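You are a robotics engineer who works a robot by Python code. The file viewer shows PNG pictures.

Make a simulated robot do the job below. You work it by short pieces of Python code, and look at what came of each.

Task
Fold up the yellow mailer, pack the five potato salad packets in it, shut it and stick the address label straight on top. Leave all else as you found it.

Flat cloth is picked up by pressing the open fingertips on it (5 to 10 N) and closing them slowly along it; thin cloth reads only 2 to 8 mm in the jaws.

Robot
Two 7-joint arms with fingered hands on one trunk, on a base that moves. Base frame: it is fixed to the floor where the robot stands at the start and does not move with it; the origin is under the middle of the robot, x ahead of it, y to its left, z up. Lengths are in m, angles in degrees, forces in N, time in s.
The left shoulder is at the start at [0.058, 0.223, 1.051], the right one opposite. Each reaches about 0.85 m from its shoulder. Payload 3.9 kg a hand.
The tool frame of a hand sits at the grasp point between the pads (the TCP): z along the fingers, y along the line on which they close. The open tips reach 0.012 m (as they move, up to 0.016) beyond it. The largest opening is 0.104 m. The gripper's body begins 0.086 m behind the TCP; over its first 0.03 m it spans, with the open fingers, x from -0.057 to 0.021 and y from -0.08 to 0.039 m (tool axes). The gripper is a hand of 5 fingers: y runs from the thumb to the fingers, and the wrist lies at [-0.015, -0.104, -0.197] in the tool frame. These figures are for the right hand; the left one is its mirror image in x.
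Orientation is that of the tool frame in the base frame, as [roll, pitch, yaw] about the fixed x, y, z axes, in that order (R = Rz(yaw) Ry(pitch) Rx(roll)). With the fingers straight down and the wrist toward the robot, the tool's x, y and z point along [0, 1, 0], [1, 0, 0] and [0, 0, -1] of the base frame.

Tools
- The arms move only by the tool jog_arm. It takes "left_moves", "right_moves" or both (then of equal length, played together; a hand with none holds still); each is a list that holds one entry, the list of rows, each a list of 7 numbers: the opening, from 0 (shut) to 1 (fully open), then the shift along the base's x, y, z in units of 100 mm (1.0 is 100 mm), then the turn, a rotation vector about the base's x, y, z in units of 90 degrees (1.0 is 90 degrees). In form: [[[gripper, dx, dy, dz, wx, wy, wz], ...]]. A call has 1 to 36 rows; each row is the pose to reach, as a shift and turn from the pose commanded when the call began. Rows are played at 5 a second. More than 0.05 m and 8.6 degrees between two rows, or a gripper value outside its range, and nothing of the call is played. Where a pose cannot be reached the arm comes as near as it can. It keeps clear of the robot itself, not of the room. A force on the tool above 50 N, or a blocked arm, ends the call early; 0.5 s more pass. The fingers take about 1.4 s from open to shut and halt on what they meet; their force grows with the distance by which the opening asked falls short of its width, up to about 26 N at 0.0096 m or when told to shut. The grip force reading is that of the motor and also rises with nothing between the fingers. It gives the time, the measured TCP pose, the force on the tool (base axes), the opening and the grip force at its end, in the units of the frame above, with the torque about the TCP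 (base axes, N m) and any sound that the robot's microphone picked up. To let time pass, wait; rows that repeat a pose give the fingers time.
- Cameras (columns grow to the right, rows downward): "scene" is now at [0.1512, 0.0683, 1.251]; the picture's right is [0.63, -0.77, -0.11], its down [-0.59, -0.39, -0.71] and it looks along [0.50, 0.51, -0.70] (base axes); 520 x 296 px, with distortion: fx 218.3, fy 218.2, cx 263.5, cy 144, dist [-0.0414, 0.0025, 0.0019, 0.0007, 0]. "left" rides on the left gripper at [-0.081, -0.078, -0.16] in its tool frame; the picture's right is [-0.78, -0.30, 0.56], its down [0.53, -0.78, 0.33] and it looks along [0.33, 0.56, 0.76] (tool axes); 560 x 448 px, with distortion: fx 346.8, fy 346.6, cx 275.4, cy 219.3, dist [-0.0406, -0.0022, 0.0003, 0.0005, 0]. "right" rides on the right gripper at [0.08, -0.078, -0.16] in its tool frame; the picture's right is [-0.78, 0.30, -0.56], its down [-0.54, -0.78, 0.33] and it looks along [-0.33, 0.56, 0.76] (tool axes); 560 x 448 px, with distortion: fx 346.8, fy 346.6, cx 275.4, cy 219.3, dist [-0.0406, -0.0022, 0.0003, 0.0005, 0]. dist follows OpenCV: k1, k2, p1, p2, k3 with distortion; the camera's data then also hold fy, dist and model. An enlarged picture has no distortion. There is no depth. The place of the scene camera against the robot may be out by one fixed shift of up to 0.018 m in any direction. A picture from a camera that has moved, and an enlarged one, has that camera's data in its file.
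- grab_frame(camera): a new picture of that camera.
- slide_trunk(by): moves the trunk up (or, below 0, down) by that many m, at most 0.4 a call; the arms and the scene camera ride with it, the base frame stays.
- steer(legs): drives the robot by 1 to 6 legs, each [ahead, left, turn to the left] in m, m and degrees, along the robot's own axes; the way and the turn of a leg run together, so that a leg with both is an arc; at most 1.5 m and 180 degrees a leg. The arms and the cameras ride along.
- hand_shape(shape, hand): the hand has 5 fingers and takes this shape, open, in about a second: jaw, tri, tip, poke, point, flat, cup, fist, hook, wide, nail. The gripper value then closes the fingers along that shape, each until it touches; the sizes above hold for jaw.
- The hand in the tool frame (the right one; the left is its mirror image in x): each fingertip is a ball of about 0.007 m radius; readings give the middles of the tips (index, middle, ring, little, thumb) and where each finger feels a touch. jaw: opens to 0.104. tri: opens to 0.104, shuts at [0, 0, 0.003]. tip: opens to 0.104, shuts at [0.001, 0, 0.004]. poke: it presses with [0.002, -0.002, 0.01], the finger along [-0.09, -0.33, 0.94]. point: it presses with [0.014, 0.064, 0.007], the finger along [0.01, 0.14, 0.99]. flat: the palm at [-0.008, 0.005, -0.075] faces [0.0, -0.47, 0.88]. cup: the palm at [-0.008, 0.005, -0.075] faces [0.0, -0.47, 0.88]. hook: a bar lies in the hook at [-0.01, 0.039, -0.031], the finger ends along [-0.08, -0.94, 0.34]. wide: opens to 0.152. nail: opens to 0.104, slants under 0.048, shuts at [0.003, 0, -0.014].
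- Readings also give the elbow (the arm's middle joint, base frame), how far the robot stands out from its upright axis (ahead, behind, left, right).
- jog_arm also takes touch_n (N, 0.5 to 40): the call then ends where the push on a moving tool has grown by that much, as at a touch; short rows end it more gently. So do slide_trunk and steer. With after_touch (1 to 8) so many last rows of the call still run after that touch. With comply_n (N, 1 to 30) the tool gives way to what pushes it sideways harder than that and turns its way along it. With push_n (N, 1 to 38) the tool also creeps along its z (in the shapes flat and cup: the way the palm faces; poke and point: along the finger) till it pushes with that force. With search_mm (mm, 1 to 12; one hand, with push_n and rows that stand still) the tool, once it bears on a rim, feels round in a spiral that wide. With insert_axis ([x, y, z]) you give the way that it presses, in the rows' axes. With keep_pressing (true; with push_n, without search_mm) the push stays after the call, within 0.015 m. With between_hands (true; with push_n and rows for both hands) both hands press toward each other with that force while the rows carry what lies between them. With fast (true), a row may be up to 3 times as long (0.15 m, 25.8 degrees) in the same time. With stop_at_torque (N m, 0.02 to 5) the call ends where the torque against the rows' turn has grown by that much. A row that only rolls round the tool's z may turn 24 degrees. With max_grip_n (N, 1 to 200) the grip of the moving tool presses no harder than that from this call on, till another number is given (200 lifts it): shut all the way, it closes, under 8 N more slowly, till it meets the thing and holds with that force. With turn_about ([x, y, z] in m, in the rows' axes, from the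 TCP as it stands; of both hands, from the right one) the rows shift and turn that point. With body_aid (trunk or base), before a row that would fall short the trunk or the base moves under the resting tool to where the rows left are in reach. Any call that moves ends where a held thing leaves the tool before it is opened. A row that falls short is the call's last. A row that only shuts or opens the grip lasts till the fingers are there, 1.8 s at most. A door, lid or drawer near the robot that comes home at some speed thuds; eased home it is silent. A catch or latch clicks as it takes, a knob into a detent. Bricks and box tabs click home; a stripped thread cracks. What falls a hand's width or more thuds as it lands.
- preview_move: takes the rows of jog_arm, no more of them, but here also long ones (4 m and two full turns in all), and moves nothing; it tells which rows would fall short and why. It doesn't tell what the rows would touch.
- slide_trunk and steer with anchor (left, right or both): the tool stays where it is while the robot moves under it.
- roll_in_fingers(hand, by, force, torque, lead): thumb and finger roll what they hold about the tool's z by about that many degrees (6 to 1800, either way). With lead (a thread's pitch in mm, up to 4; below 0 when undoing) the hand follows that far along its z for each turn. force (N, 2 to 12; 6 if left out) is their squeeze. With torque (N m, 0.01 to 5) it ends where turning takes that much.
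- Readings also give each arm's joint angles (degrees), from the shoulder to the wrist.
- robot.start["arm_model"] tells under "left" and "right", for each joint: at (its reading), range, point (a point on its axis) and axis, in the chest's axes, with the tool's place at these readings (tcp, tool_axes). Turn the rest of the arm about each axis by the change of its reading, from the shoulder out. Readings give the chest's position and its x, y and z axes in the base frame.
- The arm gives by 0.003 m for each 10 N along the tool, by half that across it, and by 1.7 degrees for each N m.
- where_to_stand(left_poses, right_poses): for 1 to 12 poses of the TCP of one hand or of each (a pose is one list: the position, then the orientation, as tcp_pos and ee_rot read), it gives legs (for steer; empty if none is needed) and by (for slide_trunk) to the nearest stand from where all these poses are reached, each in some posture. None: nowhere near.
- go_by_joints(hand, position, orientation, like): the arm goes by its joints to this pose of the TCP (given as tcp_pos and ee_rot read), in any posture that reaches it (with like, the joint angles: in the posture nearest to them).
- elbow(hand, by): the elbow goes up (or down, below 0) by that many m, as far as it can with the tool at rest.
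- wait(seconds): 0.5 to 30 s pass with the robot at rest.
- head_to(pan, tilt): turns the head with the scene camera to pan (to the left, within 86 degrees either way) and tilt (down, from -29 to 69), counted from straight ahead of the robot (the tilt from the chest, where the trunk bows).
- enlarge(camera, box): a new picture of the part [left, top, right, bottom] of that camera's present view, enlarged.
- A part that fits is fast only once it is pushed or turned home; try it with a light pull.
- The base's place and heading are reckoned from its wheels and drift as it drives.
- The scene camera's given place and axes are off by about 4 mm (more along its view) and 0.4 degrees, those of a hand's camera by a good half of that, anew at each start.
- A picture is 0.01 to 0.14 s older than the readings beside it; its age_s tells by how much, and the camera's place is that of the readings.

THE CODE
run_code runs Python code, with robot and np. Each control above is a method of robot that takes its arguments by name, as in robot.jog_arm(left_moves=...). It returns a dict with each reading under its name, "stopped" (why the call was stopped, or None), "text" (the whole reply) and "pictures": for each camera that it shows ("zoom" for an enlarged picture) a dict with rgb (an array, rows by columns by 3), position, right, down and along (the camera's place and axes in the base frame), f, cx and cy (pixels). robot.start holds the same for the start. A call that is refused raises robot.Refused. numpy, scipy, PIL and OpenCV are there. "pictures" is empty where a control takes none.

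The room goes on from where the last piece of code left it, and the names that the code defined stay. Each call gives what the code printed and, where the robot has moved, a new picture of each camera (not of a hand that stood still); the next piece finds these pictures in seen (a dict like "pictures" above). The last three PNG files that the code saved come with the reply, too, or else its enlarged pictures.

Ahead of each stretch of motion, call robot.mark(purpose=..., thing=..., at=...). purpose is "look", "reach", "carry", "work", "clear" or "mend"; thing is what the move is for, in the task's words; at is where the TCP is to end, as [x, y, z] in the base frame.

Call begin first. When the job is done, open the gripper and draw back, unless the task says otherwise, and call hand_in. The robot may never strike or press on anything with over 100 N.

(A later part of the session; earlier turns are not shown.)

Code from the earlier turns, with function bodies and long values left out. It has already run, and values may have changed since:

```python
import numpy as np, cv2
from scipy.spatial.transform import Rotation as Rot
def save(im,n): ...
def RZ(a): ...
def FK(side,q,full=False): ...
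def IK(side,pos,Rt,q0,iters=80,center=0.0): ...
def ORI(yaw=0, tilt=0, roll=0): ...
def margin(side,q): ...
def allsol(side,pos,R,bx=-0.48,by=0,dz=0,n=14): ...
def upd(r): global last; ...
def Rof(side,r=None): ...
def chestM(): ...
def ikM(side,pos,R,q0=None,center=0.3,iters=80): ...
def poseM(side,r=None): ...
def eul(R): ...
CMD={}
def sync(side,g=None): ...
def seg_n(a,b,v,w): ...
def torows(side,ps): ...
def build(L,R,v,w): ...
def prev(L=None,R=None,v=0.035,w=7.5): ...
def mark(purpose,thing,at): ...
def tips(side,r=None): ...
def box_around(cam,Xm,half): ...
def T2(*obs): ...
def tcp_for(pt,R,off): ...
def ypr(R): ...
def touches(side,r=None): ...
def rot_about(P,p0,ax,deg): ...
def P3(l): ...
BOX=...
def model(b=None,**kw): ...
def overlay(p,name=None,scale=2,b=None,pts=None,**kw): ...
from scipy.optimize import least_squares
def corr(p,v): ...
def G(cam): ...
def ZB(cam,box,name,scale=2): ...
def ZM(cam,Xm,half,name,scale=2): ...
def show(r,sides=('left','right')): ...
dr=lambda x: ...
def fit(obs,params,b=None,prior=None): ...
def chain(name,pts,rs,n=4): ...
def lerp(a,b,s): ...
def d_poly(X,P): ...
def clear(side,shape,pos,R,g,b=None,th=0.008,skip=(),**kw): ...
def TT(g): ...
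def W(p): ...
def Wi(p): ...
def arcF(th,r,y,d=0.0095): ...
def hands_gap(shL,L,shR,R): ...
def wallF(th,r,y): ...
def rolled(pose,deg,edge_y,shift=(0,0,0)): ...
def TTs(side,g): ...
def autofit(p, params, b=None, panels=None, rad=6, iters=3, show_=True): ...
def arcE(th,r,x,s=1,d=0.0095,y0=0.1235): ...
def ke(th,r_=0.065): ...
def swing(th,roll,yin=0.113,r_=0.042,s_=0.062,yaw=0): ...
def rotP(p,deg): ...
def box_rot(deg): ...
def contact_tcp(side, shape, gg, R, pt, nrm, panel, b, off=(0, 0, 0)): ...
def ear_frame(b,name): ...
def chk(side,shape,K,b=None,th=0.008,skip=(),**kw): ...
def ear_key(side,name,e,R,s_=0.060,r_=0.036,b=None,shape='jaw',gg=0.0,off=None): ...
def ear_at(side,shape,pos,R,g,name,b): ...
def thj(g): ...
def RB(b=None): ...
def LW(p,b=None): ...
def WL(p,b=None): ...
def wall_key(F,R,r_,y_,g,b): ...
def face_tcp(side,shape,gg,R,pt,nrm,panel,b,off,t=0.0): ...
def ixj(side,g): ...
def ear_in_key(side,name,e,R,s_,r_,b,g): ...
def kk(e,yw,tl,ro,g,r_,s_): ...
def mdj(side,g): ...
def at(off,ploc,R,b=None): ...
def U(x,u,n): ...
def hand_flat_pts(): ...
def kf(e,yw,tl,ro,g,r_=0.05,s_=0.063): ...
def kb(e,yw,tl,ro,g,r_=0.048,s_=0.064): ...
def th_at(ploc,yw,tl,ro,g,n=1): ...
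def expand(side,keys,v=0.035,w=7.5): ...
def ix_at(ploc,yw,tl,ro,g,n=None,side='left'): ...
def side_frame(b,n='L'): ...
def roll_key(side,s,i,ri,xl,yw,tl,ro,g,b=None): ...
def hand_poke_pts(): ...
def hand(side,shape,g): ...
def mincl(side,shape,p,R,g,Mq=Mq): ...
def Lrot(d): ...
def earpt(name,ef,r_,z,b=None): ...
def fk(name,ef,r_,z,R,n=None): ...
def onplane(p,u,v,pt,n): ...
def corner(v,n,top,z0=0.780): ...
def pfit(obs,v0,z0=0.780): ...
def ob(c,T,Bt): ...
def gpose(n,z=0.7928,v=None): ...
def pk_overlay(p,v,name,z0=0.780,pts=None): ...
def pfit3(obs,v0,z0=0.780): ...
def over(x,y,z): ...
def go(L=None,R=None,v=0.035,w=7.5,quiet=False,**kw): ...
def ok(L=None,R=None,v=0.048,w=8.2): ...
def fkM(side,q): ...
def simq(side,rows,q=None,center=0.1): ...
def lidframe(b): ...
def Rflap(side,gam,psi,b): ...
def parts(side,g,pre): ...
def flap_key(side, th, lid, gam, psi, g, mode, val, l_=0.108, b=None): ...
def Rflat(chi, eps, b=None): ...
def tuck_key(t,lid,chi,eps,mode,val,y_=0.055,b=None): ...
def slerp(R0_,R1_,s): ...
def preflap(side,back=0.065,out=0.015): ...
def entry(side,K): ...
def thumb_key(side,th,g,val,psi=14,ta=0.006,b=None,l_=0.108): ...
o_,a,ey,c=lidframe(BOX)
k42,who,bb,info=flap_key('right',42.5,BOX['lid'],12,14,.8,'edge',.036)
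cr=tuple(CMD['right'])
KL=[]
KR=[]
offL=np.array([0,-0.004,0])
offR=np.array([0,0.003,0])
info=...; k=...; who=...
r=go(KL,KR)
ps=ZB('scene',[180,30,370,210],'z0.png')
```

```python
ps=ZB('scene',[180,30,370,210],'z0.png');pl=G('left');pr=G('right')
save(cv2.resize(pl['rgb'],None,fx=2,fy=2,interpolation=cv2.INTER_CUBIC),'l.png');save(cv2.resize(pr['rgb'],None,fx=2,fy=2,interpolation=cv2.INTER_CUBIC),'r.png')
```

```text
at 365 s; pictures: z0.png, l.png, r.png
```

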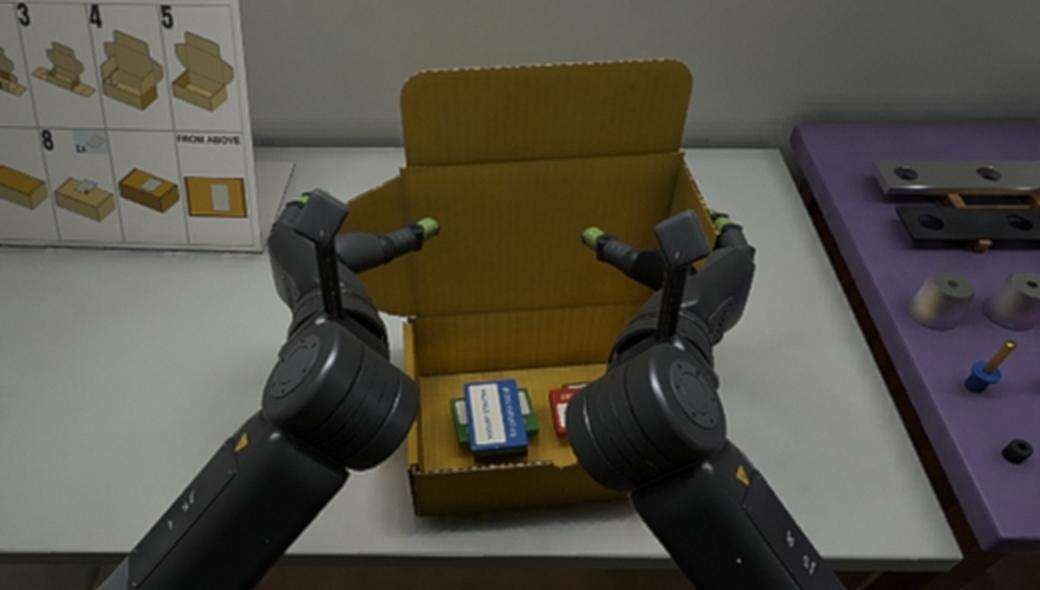

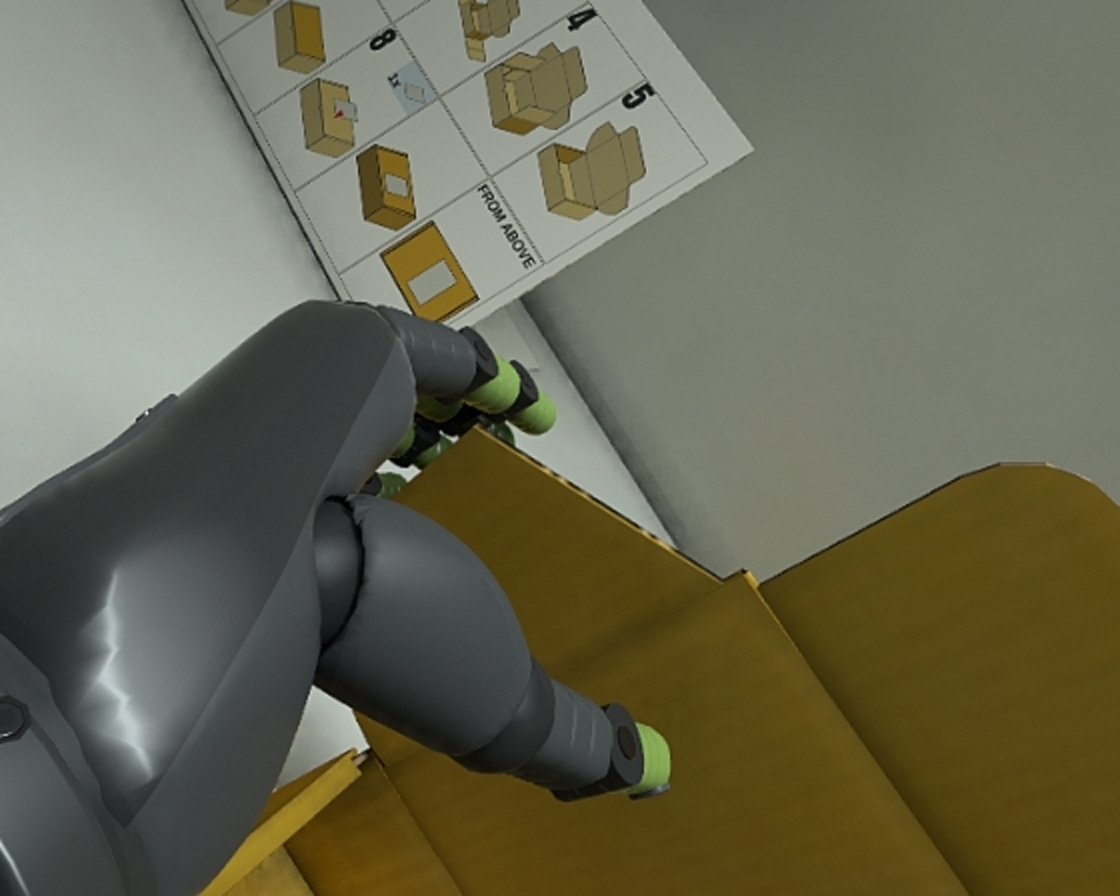

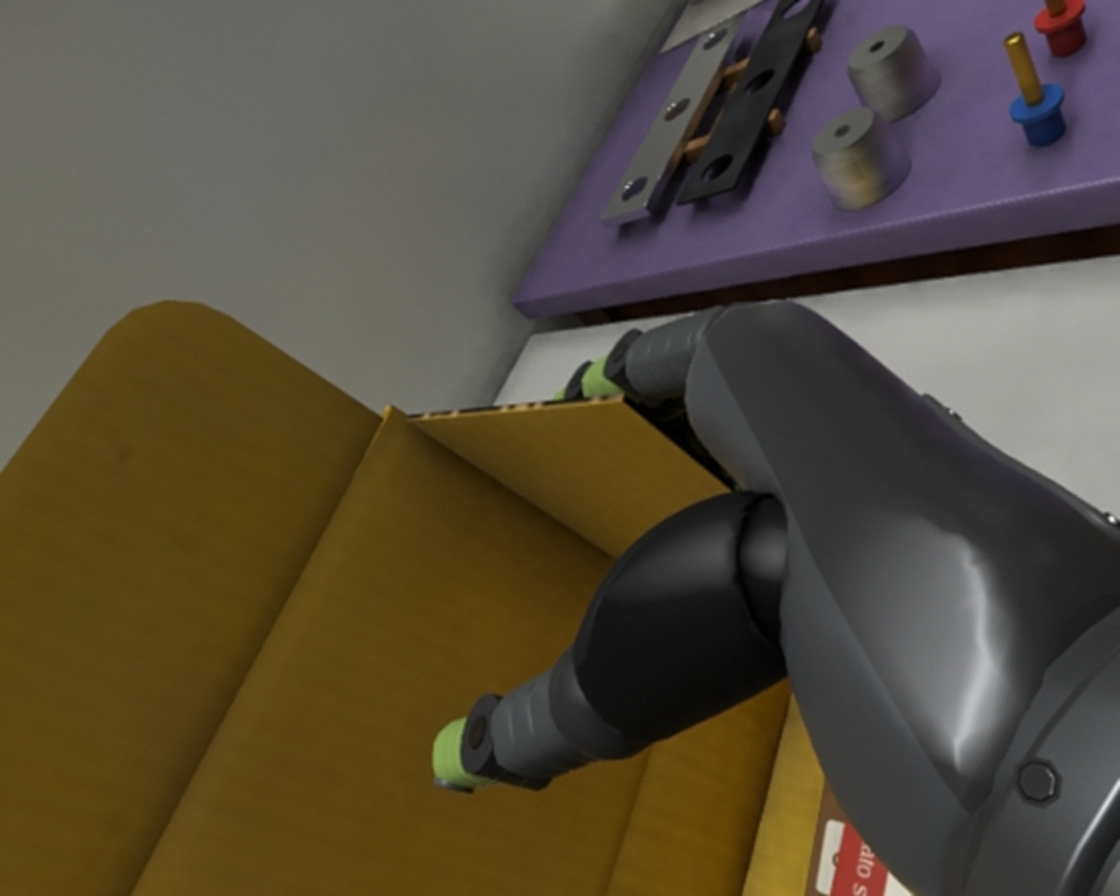

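```python
obs=[(ps,(401,168),'lid',1),(ps,(683,153),'lid',2),(ps,(413,317),'lid',0),(ps,(416,515),'front',0),(ps,(411,470),'front',1),(ps,(421,376),'back',0),
(pl,(746,572),'lid',1),(pl,(478,427),'dL',5),(pl,(372,752),'lid',0),(pr,(389,407),'lid',2),(pr,(624,398),'dR',5)]
o=fit(obs,['x','y','yaw','B','lid','dL','dR','F']);BOX.update(o)
overlay(ps,'s.png');overlay(pl,'l.png');overlay(pr,'r.png')
def lidco(s,X,b=None):
    o_,a,ey,c=lidframe(b or BOX);sg=1 if s=='left' else -1;hinge=o_+ey*sg*0.1165;X=np.array(X)
    return np.round([(X-hinge)@a,(X-hinge)@ey*sg,(X-hinge)@c],3).tolist()
for s in('left','right'):
    print(s,[lidco(s,X) for X in tips(s)]);print('  touch',[lidco(s,X) for X in touches(s) if X is not None])
```

```text
{'x': -0.046, 'y': -0.0647, 'yaw': 5.2492, 'B': 85.4437, 'lid': -0.3414, 'dL': 10.6532, 'dR': 73.1226, 'F': 86.7314} res [-0.9 -1.2  0.7 -0.1  0.6  0.1  0.2 -0.9 -0.9  0.  -3.8  0.2 -1.  -0.3
 -0.  -0.   6.1  7.2 -1.   6.6  1.2  0.2]
left [[-0.023, 0.068, 0.125], [-0.02, 0.068, 0.108], [-0.014, 0.071, 0.092], [0.004, 0.072, 0.081], [0.031, -0.021, 0.124]]
  touch [[0.013, 0.069, 0.08]]
right [[0.032, 0.023, 0.121], [0.034, 0.021, 0.104], [0.042, 0.023, 0.087], [0.059, 0.027, 0.076], [0.053, -0.079, 0.122]]
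  touch [[0.069, 0.019, 0.128], [0.069, 0.019, 0.076]]
at 365 s; pictures: s.png, l.png, r.png
```

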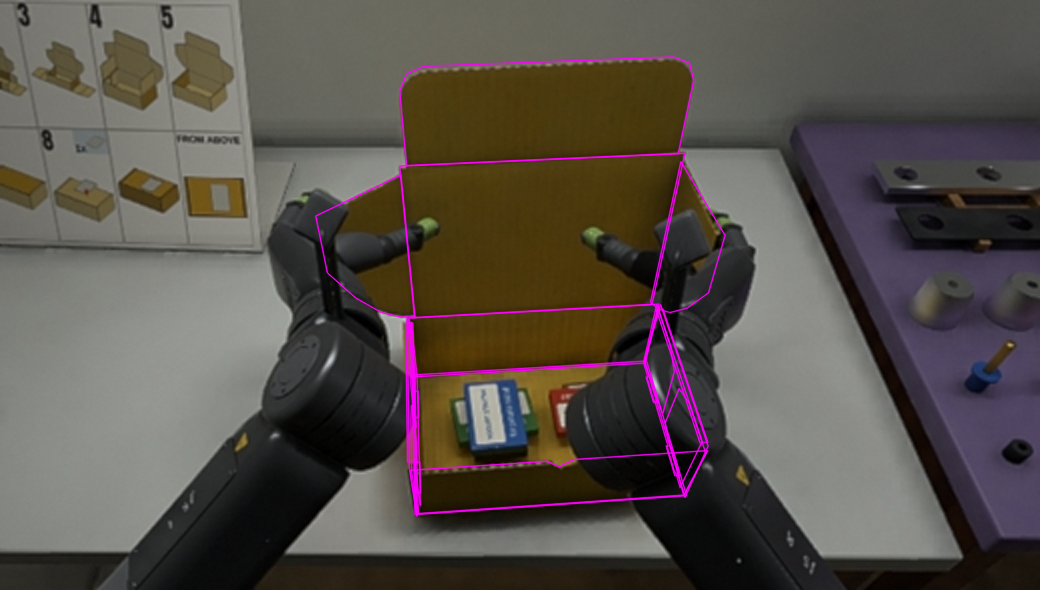

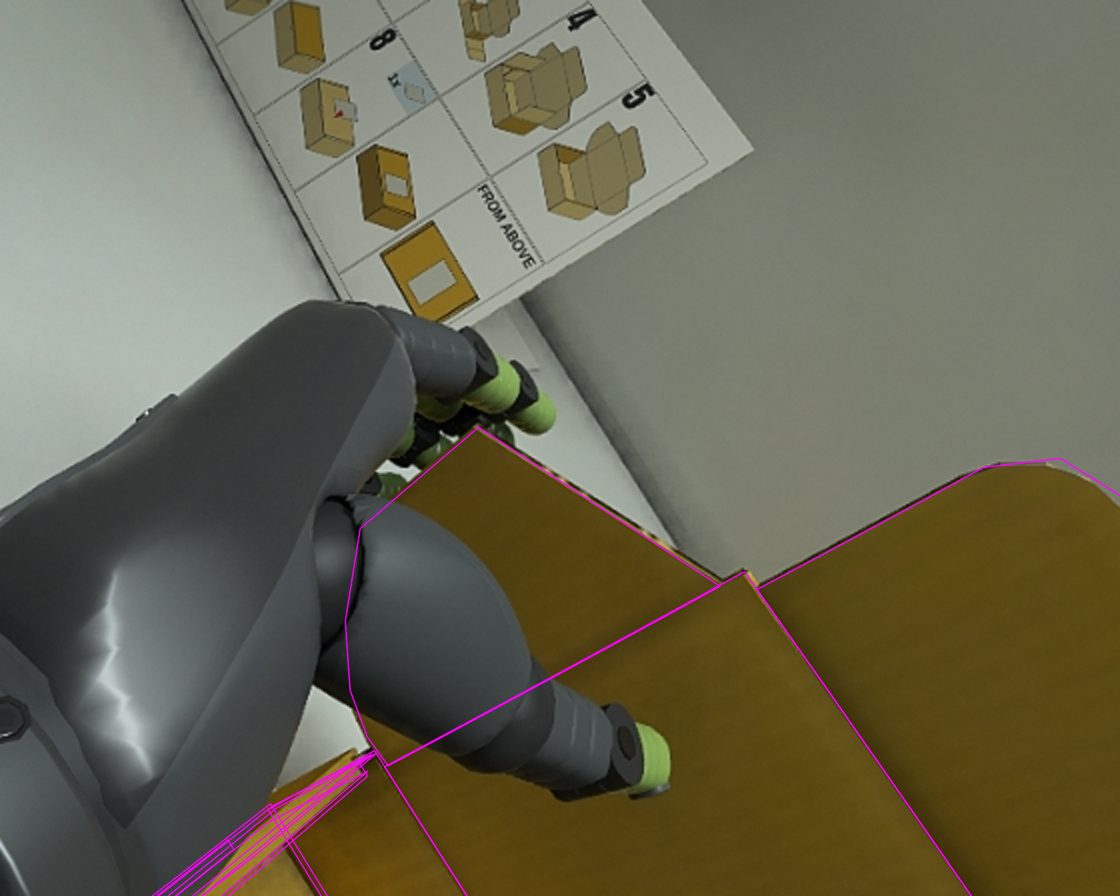

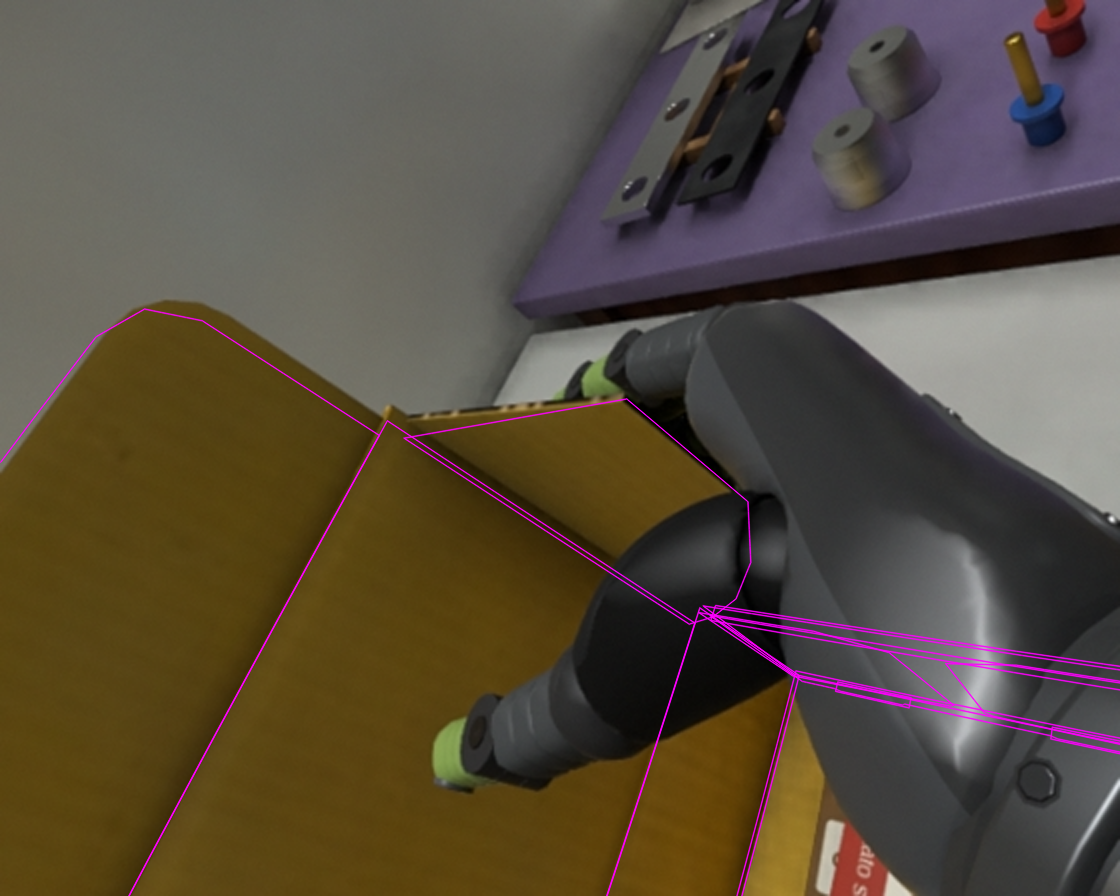

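```python
def gam_psi(side,R,b):
    Rl=RZ(np.radians(b['yaw'])).T@R;sg=1 if side=='left' else -1
    best=least_squares(lambda v:Rot.from_matrix(Rflap(side,v[0],v[1],b)@R.T).as_rotvec(),[20,14]);return best.x.round(1)
for s in('left','right'):print(s,gam_psi(s,CMD[s][1],BOX))
kl,_,_,i1=flap_key('left',10.7,BOX['lid'],30.5,14,.86,'edge',.031,l_=0.111);kr,_,_,i2=flap_key('right',74,BOX['lid'],11.4,14,.86,'tip',.039)
print(CMD['left'][0]-kl[0],CMD['right'][0]-kr[0],i1,i2)
B0=dict(BOX);B1=dict(BOX,x=-0.040,y=-0.02,yaw=-2.0)
def blend(f,B0=B0,B1=B1):
    b=dict(B0);b.update({k:B0[k]+(B1[k]-B0[k])*f for k in('x','y','yaw')});return b
SEQ=[(0.05,(24,24,.86,'edge',.031,.004),(74,15,.86,'tip',.039,.003)),
     (0.2,(38,21,.86,'edge',.031,.004),(74,19,.87,'tip',.039,.003)),
     (0.45,(52,22,.88,'edge',.031,.004),(74,23,.88,'tip',.039,.003)),
     (0.75,(65,27,.9,'edge',.031,.004),(74,28,.9,'tip',.039,.004)),
     (1.0,(77,32,.9,'tip',.041,.005),(77,32,.9,'tip',.039,.005))]
KL=[];KR=[]
for f,l,r_ in SEQ:
    b=blend(f);ey=lidframe(b)[2]
    k,who,bb,info=flap_key('left',l[0],b['lid'],l[1],15,l[2],l[3],l[4],l_=0.110,b=b);KL.append((k[0]-ey*l[5],k[1],k[2],3))
    k2,who2,bb2,info2=flap_key('right',r_[0],b['lid'],r_[1],15,r_[2],r_[3],r_[4],b=b);KR.append((k2[0]+ey*r_[5],k2[1],k2[2],3))
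    bb.update(dR=r_[0])
    print(KL[-1][0].round(4),who,KR[-1][0].round(4),who2,hands_gap('jaw',KL[-1],'jaw',KR[-1]),clear('left','jaw',*k,b=bb),clear('right','jaw',*k2,b=bb))
print(CMD['left'][0].round(4),CMD['right'][0].round(4),ok(KL,KR))
```

```text
left [30.3 13.8]
right [11.7 13.8]
[-0.00051263 -0.00212143 -0.00170751] [-0.00328873  0.00717058 -0.00365405] {'thumb': array([ 0.032, -0.021,  0.126]), 'mid': array([-0.019,  0.067,  0.107]), 'wrist': array([0.23 , 0.036, 0.143])} {'thumb': array([ 0.052, -0.073,  0.122]), 'mid': array([0.033, 0.028, 0.108]), 'wrist': array([ 0.258, -0.085,  0.14 ])}
[0.0211 0.0772 0.9849] m1 [ 0.0112 -0.1488  0.9891] m1 ('wristbase', 'wristbase', 65) {'dL': ('m1', 0)} {'dR': ('m1', 2)}
[0.0123 0.0731 0.9855] m1 [ 0.0062 -0.1418  0.99  ] m1 ('wristbase', 'wristbase', 58) {'dL': ('m1', 0)} {'dR': ('m1', 1)}
[0.005  0.0691 0.9868] m1 [ 0.0011 -0.1314  0.991 ] m1 ('wristbase', 'wristbase', 63) {'dL': ('m1', 1)} {'dR': ('m1', 2)}
[-0.0012  0.0662  0.9889] m1 [-0.0053 -0.118   0.9922] m1 ('thtip', 'thtip', 71) {'dL': ('m1', 2)} {'dR': ('m1', 2)}
[-0.0064  0.0648  0.9952] mtip [-0.0106 -0.1066  0.9931] mtip ('thtip', 'thtip', 62) {'dL': ('mtip', 2)} {'dR': ('mtip', 2)}
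[0.0295 0.0825 0.9844] [ 0.0117 -0.1471  0.9844] True
at 365 s; pictures: scene
```

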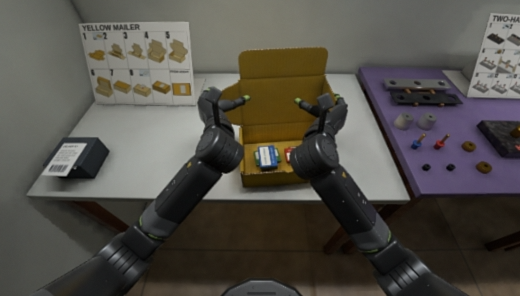

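```python
SEQ=[(0.05,(24,24,.86,'edge',.031,.004),(74,15,.86,'tip',.039,.008)),
     (0.2,(38,21,.86,'edge',.031,.005),(74,19,.87,'tip',.039,.008)),
     (0.45,(52,22,.88,'edge',.031,.005),(74,23,.88,'tip',.039,.008)),
     (0.75,(65,27,.9,'edge',.031,.006),(74,28,.9,'tip',.039,.008)),
     (1.0,(77,32,.9,'tip',.041,.007),(77,32,.9,'tip',.039,.008))]
KL=[];KR=[]
for f,l,r_ in SEQ:
    b=blend(f);ey=lidframe(b)[2]
    k,who,bb,info=flap_key('left',l[0],b['lid'],l[1],15,l[2],l[3],l[4],l_=0.108,b=b);KL.append((k[0]-ey*l[5],k[1],k[2],3))
    k2,who2,bb2,info2=flap_key('right',r_[0],b['lid'],r_[1],15,r_[2],r_[3],r_[4],l_=0.104,b=b);KR.append((k2[0]+ey*r_[5]+[-0.002,0,0],k2[1],k2[2],3))
assert ok(KL,KR)
mark('work','dust flaps of the mailer',KL[-1][0])
r=go(KL,KR)
ps=ZB('scene',[180,30,370,210],'z0.png');pl=G('left');pr=G('right')
overlay(ps,'s.png',b=B1,dL=77,dR=77);overlay(pl,'l.png',b=B1,dL=77,dR=77);overlay(pr,'r.png',b=B1,dL=77,dR=77)
```

```text
off right [-0.0013  0.0004  0.0015] 0.6
t 369.5 stopped None
left M [-0.0063  0.0637  0.993 ] [89.6, -33.2, -75.1] F [-0.3  1.   0.1] open 0.093 grip 0.0 q [28, 14, -40, 118, -26, -74, 135]
   index [0.028  0.1062 0.9908] thumb [-0.033   0.0158  1.    ]
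right M [-0.0141 -0.1031  0.9906] [-90.5, -30.0, 75.0] F [-0.7 -0.6  1.3] open 0.0937 grip 0.1 q [24, 16, -36, 122, -28, -75, 134]
   index [ 0.0164 -0.1485  0.9893] thumb [-0.0377 -0.0551  0.9969]
   touch left [None, None, None, [-0.0171, 0.1088, 0.9529], None]
   touch right [[0.0198, -0.1427, 0.9871], None, None, None, None]
at 370 s; pictures: scene, right, left, s.png, l.png, r.png
```

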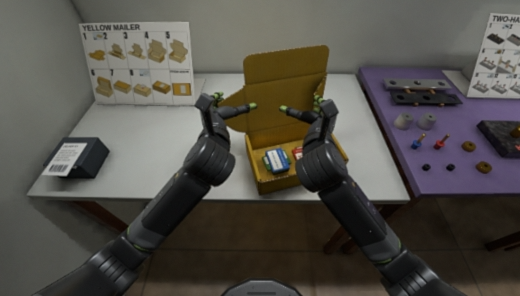

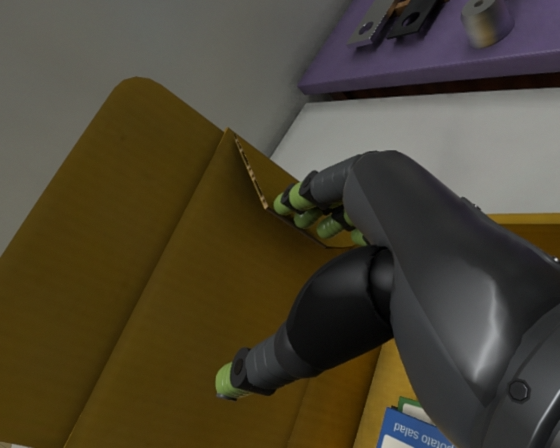

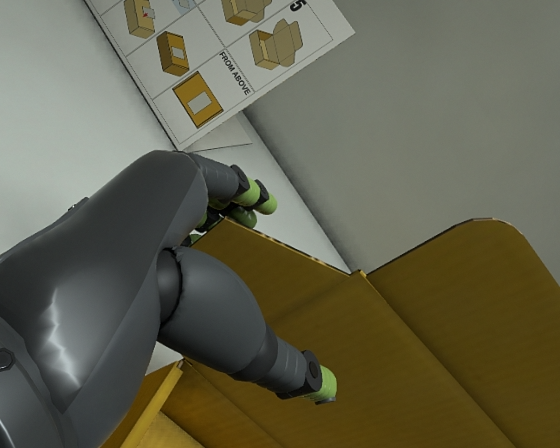

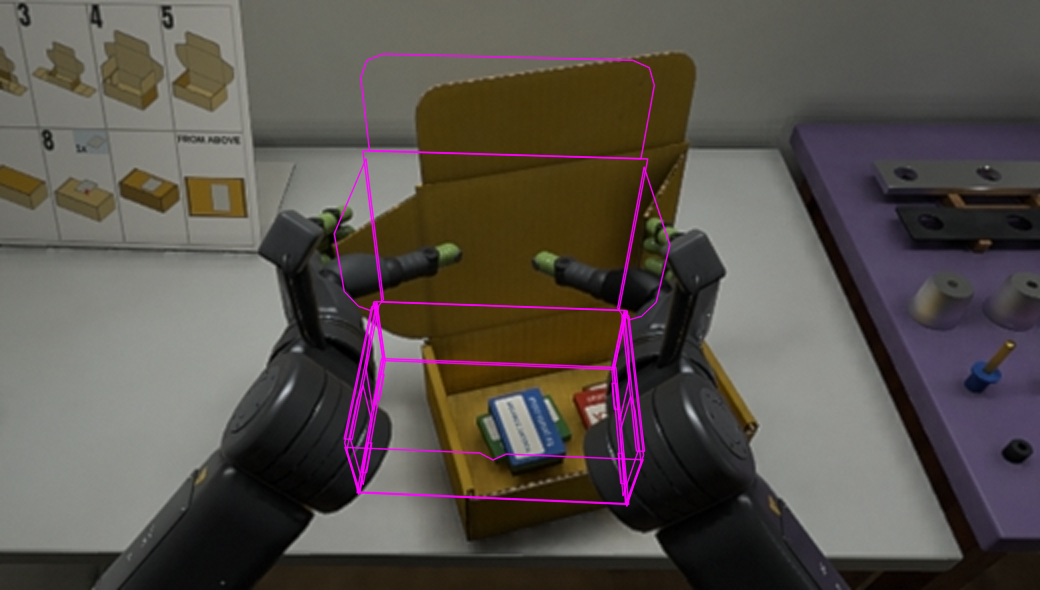

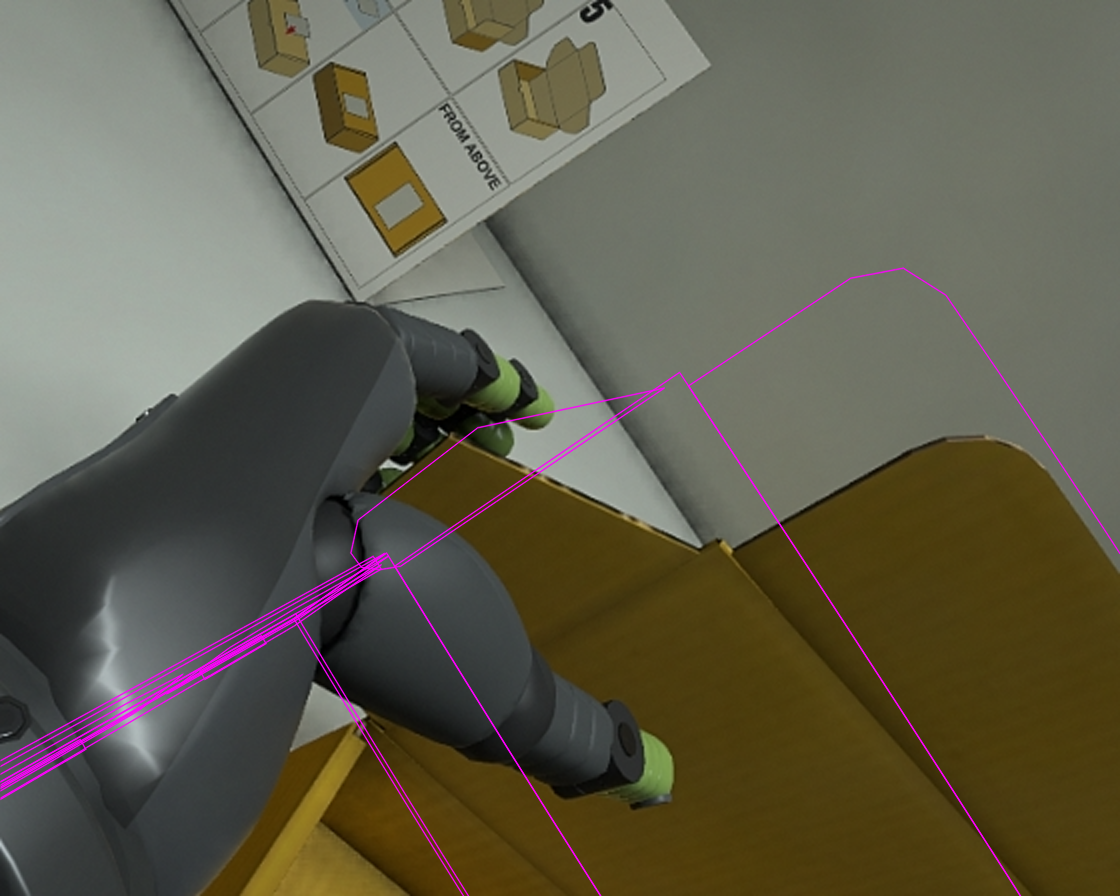

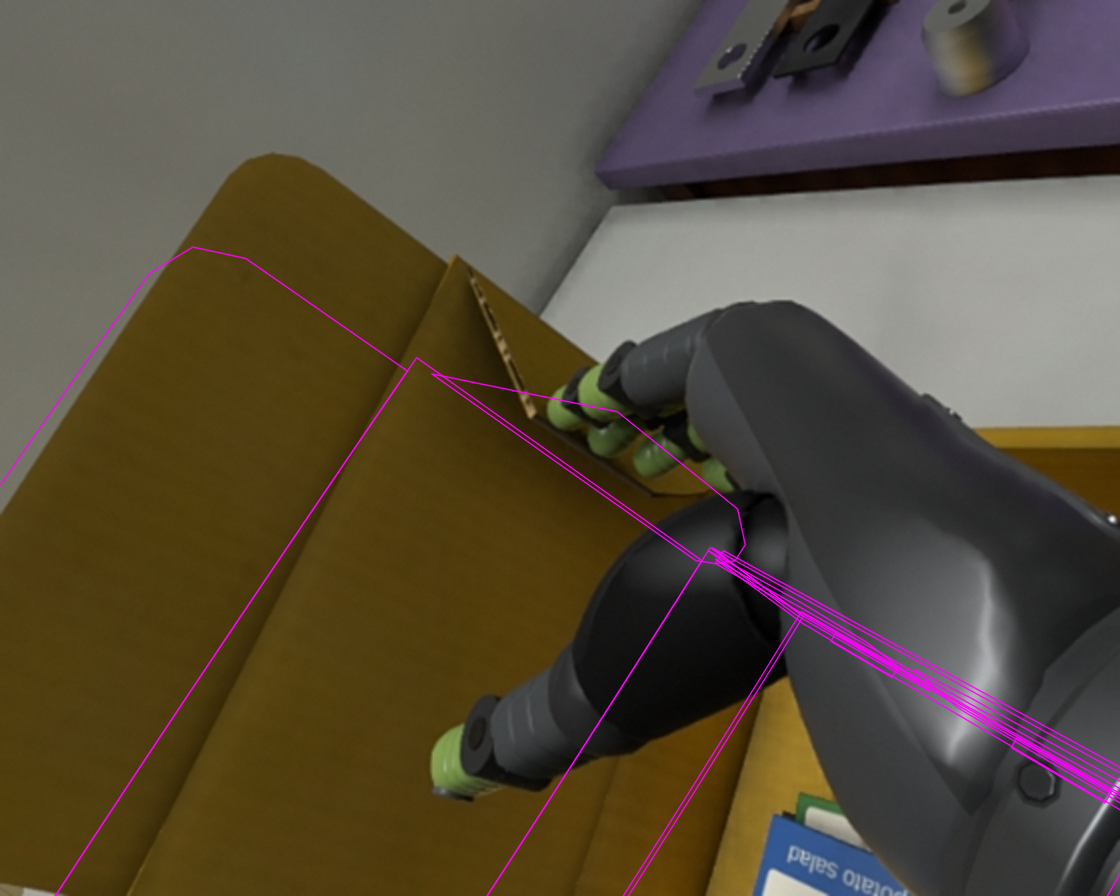

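```python
ps=ZB('scene',[180,30,370,210],'z0.png');pl=G('left');pr=G('right')
z1=ZB('left',[140,320,250,410],'z1.png');z2=ZB('scene',[235,115,285,150],'z2.png')
```

```text
at 370 s; pictures: z0.png, z1.png, z2.png
```

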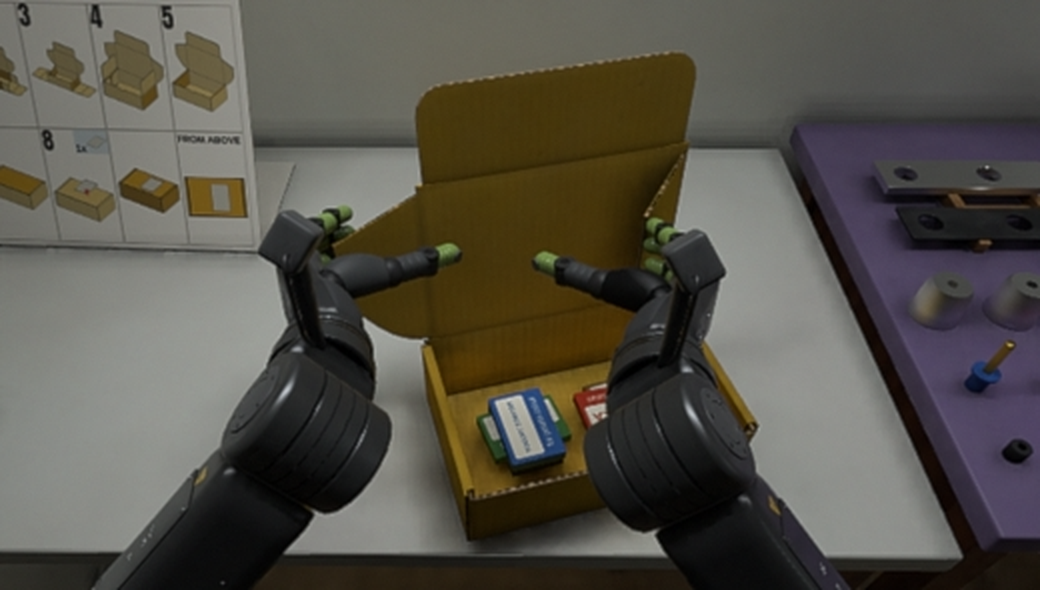

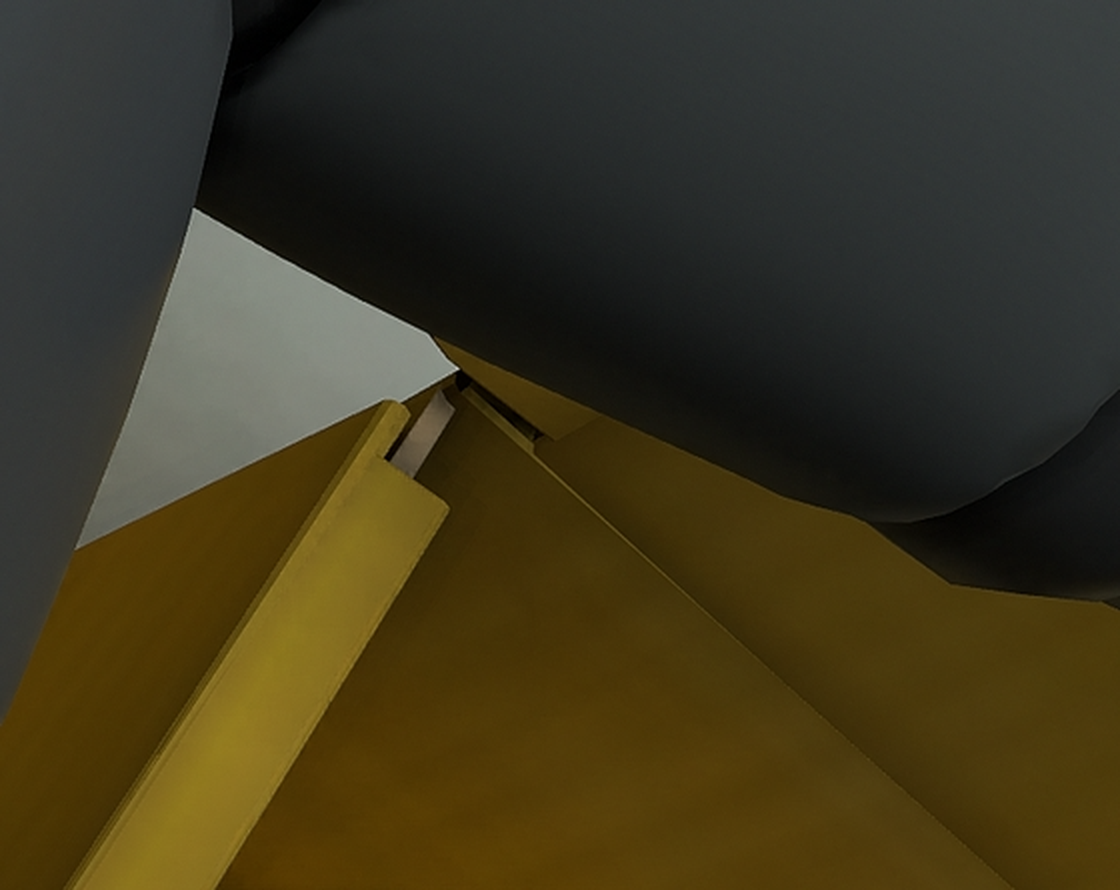

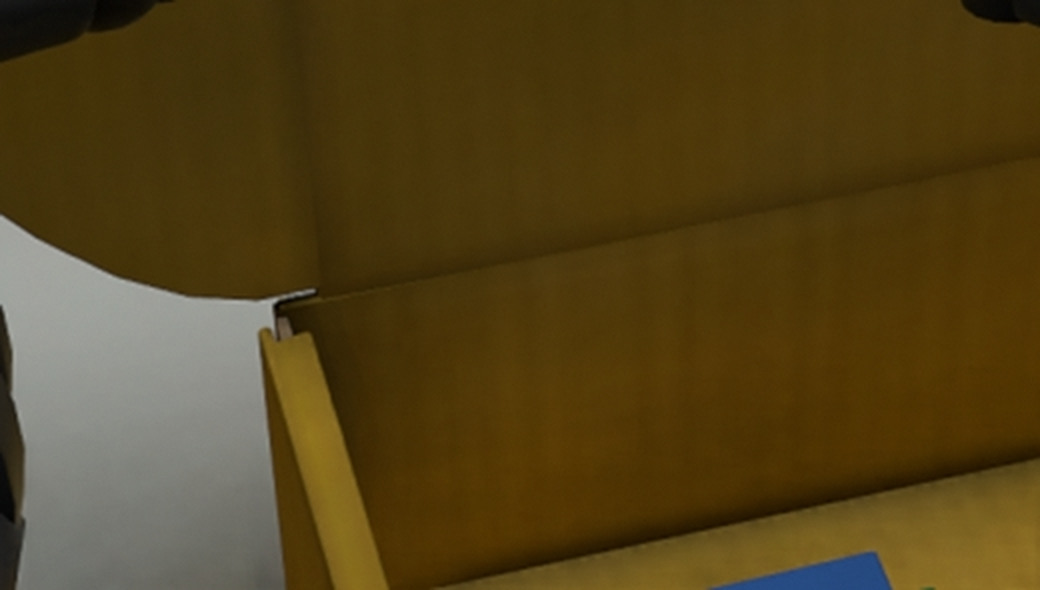

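```python
obs=[(ps,(416,186),'lid',1),(ps,(688,143),'lid',2),(ps,(431,339),'lid',0),(ps,(469,540),'front',0),(ps,(470,498),'front',1),(ps,(447,394),'back',0),(ps,(756,428),'front',5),
(pl,(720,541),'lid',1),(pl,(452,436),'dL',5),(pr,(456,256),'lid',2),(pr,(535,414),'dR',5),(pr,(655,495),'dR',4)]
o=fit(obs,['x','y','yaw','B','lid','dL','dR','F'],b=dict(BOX,yaw=15,dR=110));BOX.update(o)
overlay(ps,'s.png');overlay(pl,'l.png');overlay(pr,'r.png')
for s in('left','right'):
    print(s,gam_psi(s,CMD[s][1],BOX),[lidco(s,X) for X in tips(s)]);print('  touch',[lidco(s,X) for X in touches(s) if X is not None])
print(model()['bottom'].round(3))
```

```text
{'x': -0.0517, 'y': -0.0964, 'yaw': 15.5151, 'B': 84.6873, 'lid': -1.7204, 'dL': 6.8194, 'dR': 135.2017, 'F': 87.2371} res [ 0.6 -1.3  1.3 -0.9  1.1 -0.1  0.9 -0.6  0.4 -0.8 -7.3  2.6 -1.5  1.6
  0.4  1.9  2.7  1.3 -2.9  2.6  0.2  0.6  1.5  1.3]
left [49.  14.3] [[-0.027, 0.057, 0.132], [-0.024, 0.058, 0.115], [-0.019, 0.063, 0.098], [-0.002, 0.069, 0.088], [0.056, -0.013, 0.131]]
  touch [[0.011, 0.072, 0.089]]
right [15.  14.3] [[0.051, -0.048, 0.12], [0.053, -0.05, 0.103], [0.06, -0.05, 0.086], [0.077, -0.049, 0.074], [0.079, -0.153, 0.125]]
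  touch [[0.046, -0.053, 0.119]]
[[-0.006  0.046  0.783]
 [ 0.061 -0.195  0.783]
 [-0.097 -0.239  0.783]
 [-0.164  0.002  0.783]]
at 370 s; pictures: s.png, l.png, r.png
```

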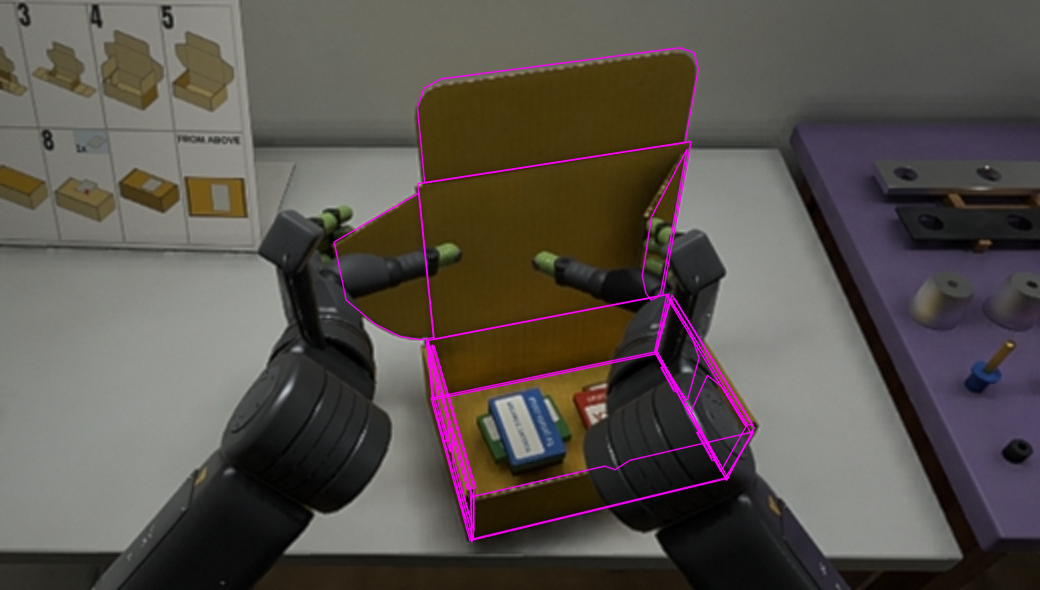

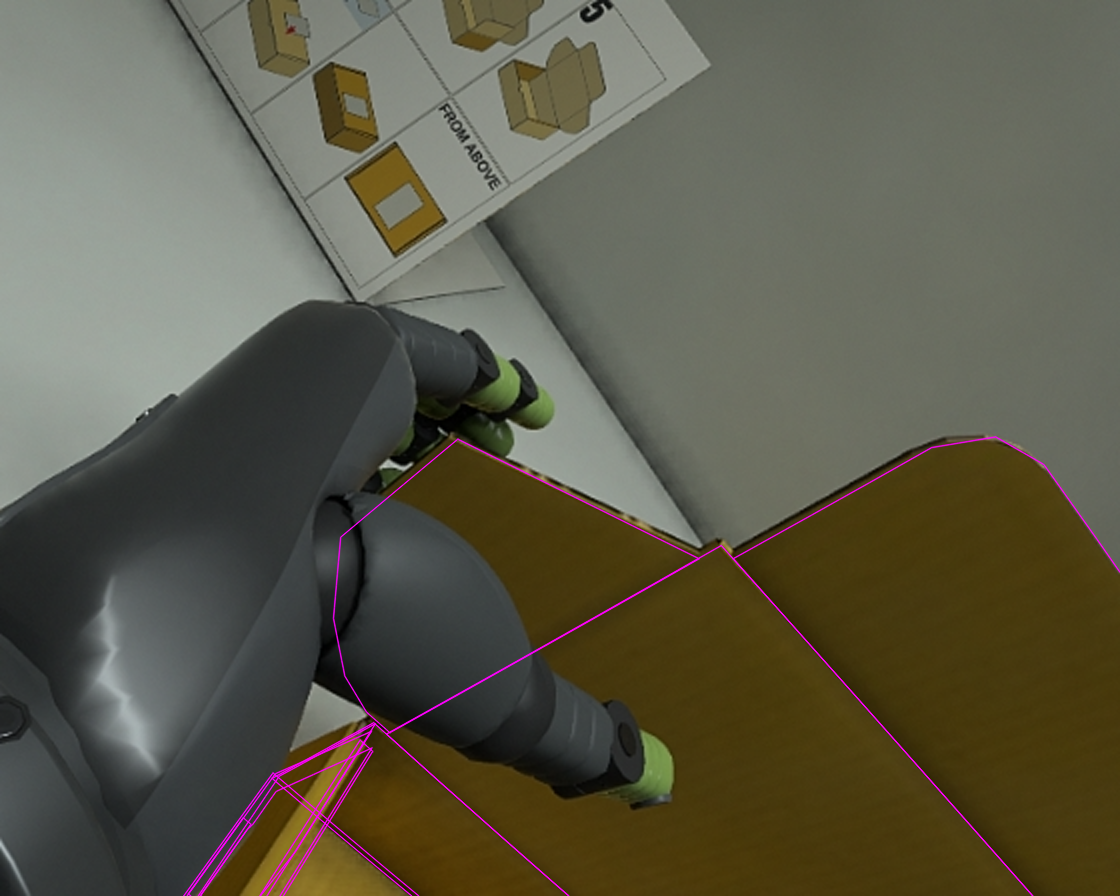

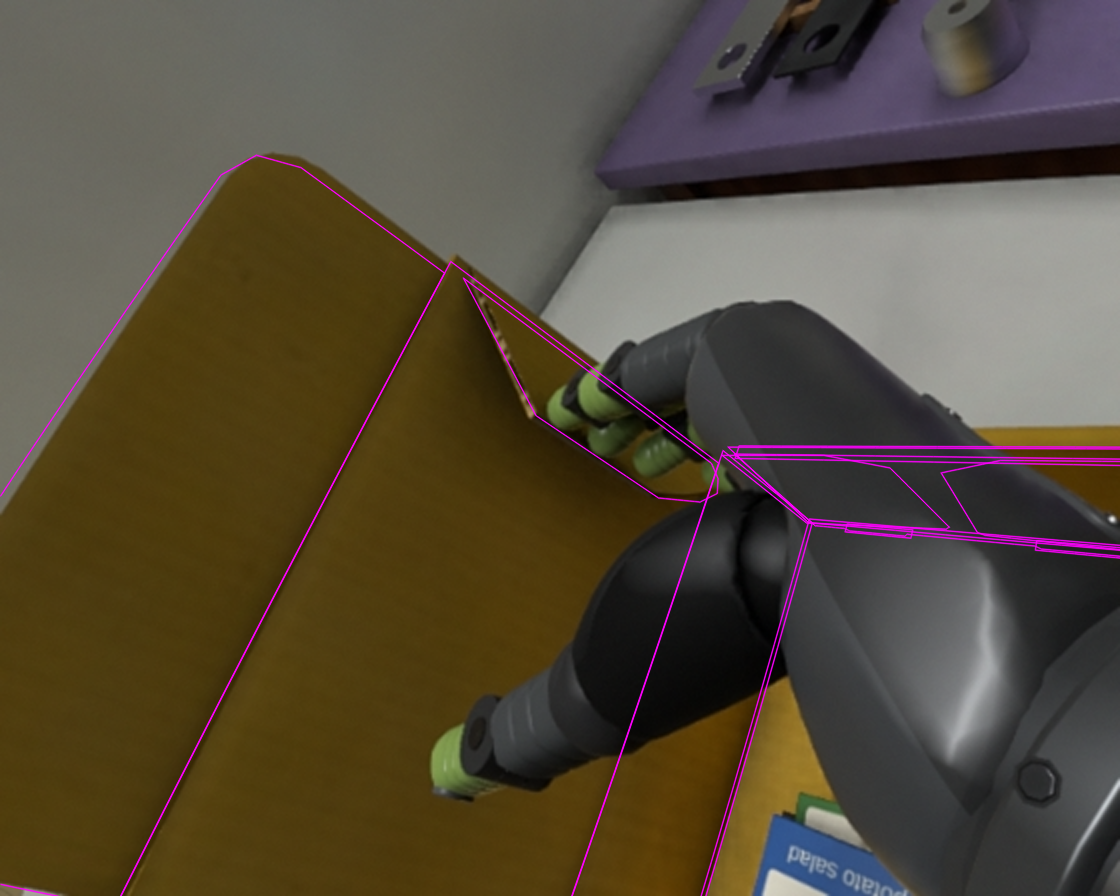

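```python
r=upd(robot.wait(seconds=1.0));print(r['text'])
Rb=RZ(np.radians(BOX['yaw']))
```

```text
time: 370.5
left_tcp_pos: [0.5967, 0.2771, 0.9928]
left_ee_rot: [-147.4, 74.9, -155.8]
left_contact_force: [-0.2, 1.6, 0.9]
left_mean force: [-0.23, 1.09, 0.39]
left_moment: [0.08, 0.03, -0.05]
left_opening: 0.093
left_grasp_force: 0.1
left_shape: jaw
left_fingertips: [[-0.0066, 0.0541, 0.0045], [0.0106, 0.0533, 0.0041], [0.0284, 0.0535, 0.0001], [0.041, 0.0449, -0.0144], [0.0, -0.0551, 0.0036]]
left_touch: [-, -, -, [0.0424, 0.0377, -0.0254], -]
left_joint angles: [28.1, 14.3, -40.5, 118.1, -25.5, -74.2, 135.2]
left_elbow: [0.1574, 0.3231, 0.882]
right_tcp_pos: [0.6609, 0.1231, 0.9905]
right_ee_rot: [-150.0, -75.0, 24.8]
right_contact_force: [-0.1, -1.1, 0.7]
right_mean force: [0.14, -1.2, 0.15]
right_moment: [-0.01, -0.02, -0.05]
right_opening: 0.093
right_grasp_force: 0.1
right_shape: jaw
right_fingertips: [[0.0067, 0.0542, 0.0036], [-0.0104, 0.054, 0.0039], [-0.0285, 0.0535, -0.0006], [-0.0429, 0.0522, -0.0164], [-0.0001, -0.0538, 0.0025]]
right_touch: [[0.006, 0.0509, 0.0096], -, -, -, -]
right_joint angles: [23.6, 15.8, -35.9, 121.6, -27.7, -75.0, 133.7]
right_elbow: [0.393, -0.2232, 0.8675]
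trunk travel left (down, up): [-0.277, 0.114]
robot x, y, heading: [0.1283, -0.0155, 25.3]
stands out: [0.595, 0.38, 0.362, 0.372]
chest position: [0.1135, -0.0234, 1.1618]
chest axes: [[0.9013, 0.4303, -0.049], [-0.4309, 0.9024, 0.0001], [0.0443, 0.0211, 0.9988]]
head pan, tilt: [0.1, 48.0]
at 371 s; pictures: scene
```

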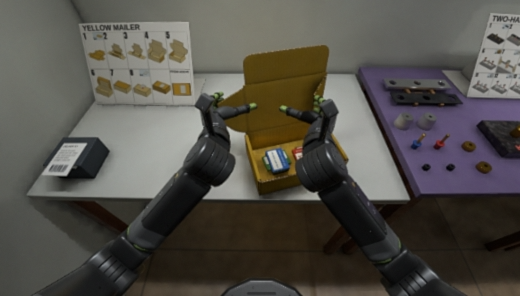

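```python
ey=lidframe(BOX)[2]
KR=[]
for th,gam,val,off,n in((110,19,.066,0.0,2),(82,24,.060,0.0,2),(58,30,.045,-0.003,2),(60,34,.012,-0.005,3),(62,34,.011,0.003,2)):
    k,who,bb,info=flap_key('right',th,BOX['lid'],gam,14,.9,'tip',val,l_=0.104);KR.append((k[0]+ey*off,k[1],k[2],n))
    bb['dL']=7
    print(th,KR[-1][0].round(4),who,info,clear('right','jaw',*KR[-1][:3],b=bb),hands_gap('jaw',tuple(CMD['left']),'jaw',KR[-1]))
print(CMD['right'][0].round(4),ok(None,KR))
```

```text
110 [-0.0198 -0.1419  0.9905] ixtip {'thumb': array([ 0.099, -0.116,  0.119]), 'mid': array([ 0.065, -0.015,  0.104]), 'wrist': array([ 0.305, -0.098,  0.129])} {'dR': ('ixtip', 2)} ('thtip', 'thtip', 98)
82 [-0.0085 -0.1739  0.9907] mtip {'thumb': array([ 0.101, -0.08 ,  0.12 ]), 'mid': array([0.058, 0.017, 0.104]), 'wrist': array([ 0.304, -0.045,  0.13 ])} {'dR': ('mtip', 2)} ('thtip', 'thtip', 132)
58 [ 0.0211 -0.1928  0.9884] m1 {'thumb': array([ 0.083, -0.055,  0.122]), 'mid': array([0.03 , 0.037, 0.104]), 'wrist': array([0.281, 0.001, 0.131])} {'dR': ('m1', 4)} ('thtip', 'thtip', 156)
60 [ 0.0454 -0.178   0.9854] ix2 {'thumb': array([ 0.059, -0.063,  0.122]), 'mid': array([-0.001,  0.025,  0.104]), 'wrist': array([0.253, 0.007, 0.131])} {'dR': ('ix2', 7)} ('thtip', 'thtip', 148)
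62 [ 0.0415 -0.168   0.9855] ix2 {'thumb': array([ 0.06 , -0.066,  0.122]), 'mid': array([0.001, 0.022, 0.104]), 'wrist': array([0.254, 0.004, 0.131])} {'dR': ('m2', -2)} ('thtip', 'thtip', 137)
[-0.0129 -0.1035  0.9891] True
at 371 s; pictures: scene
```

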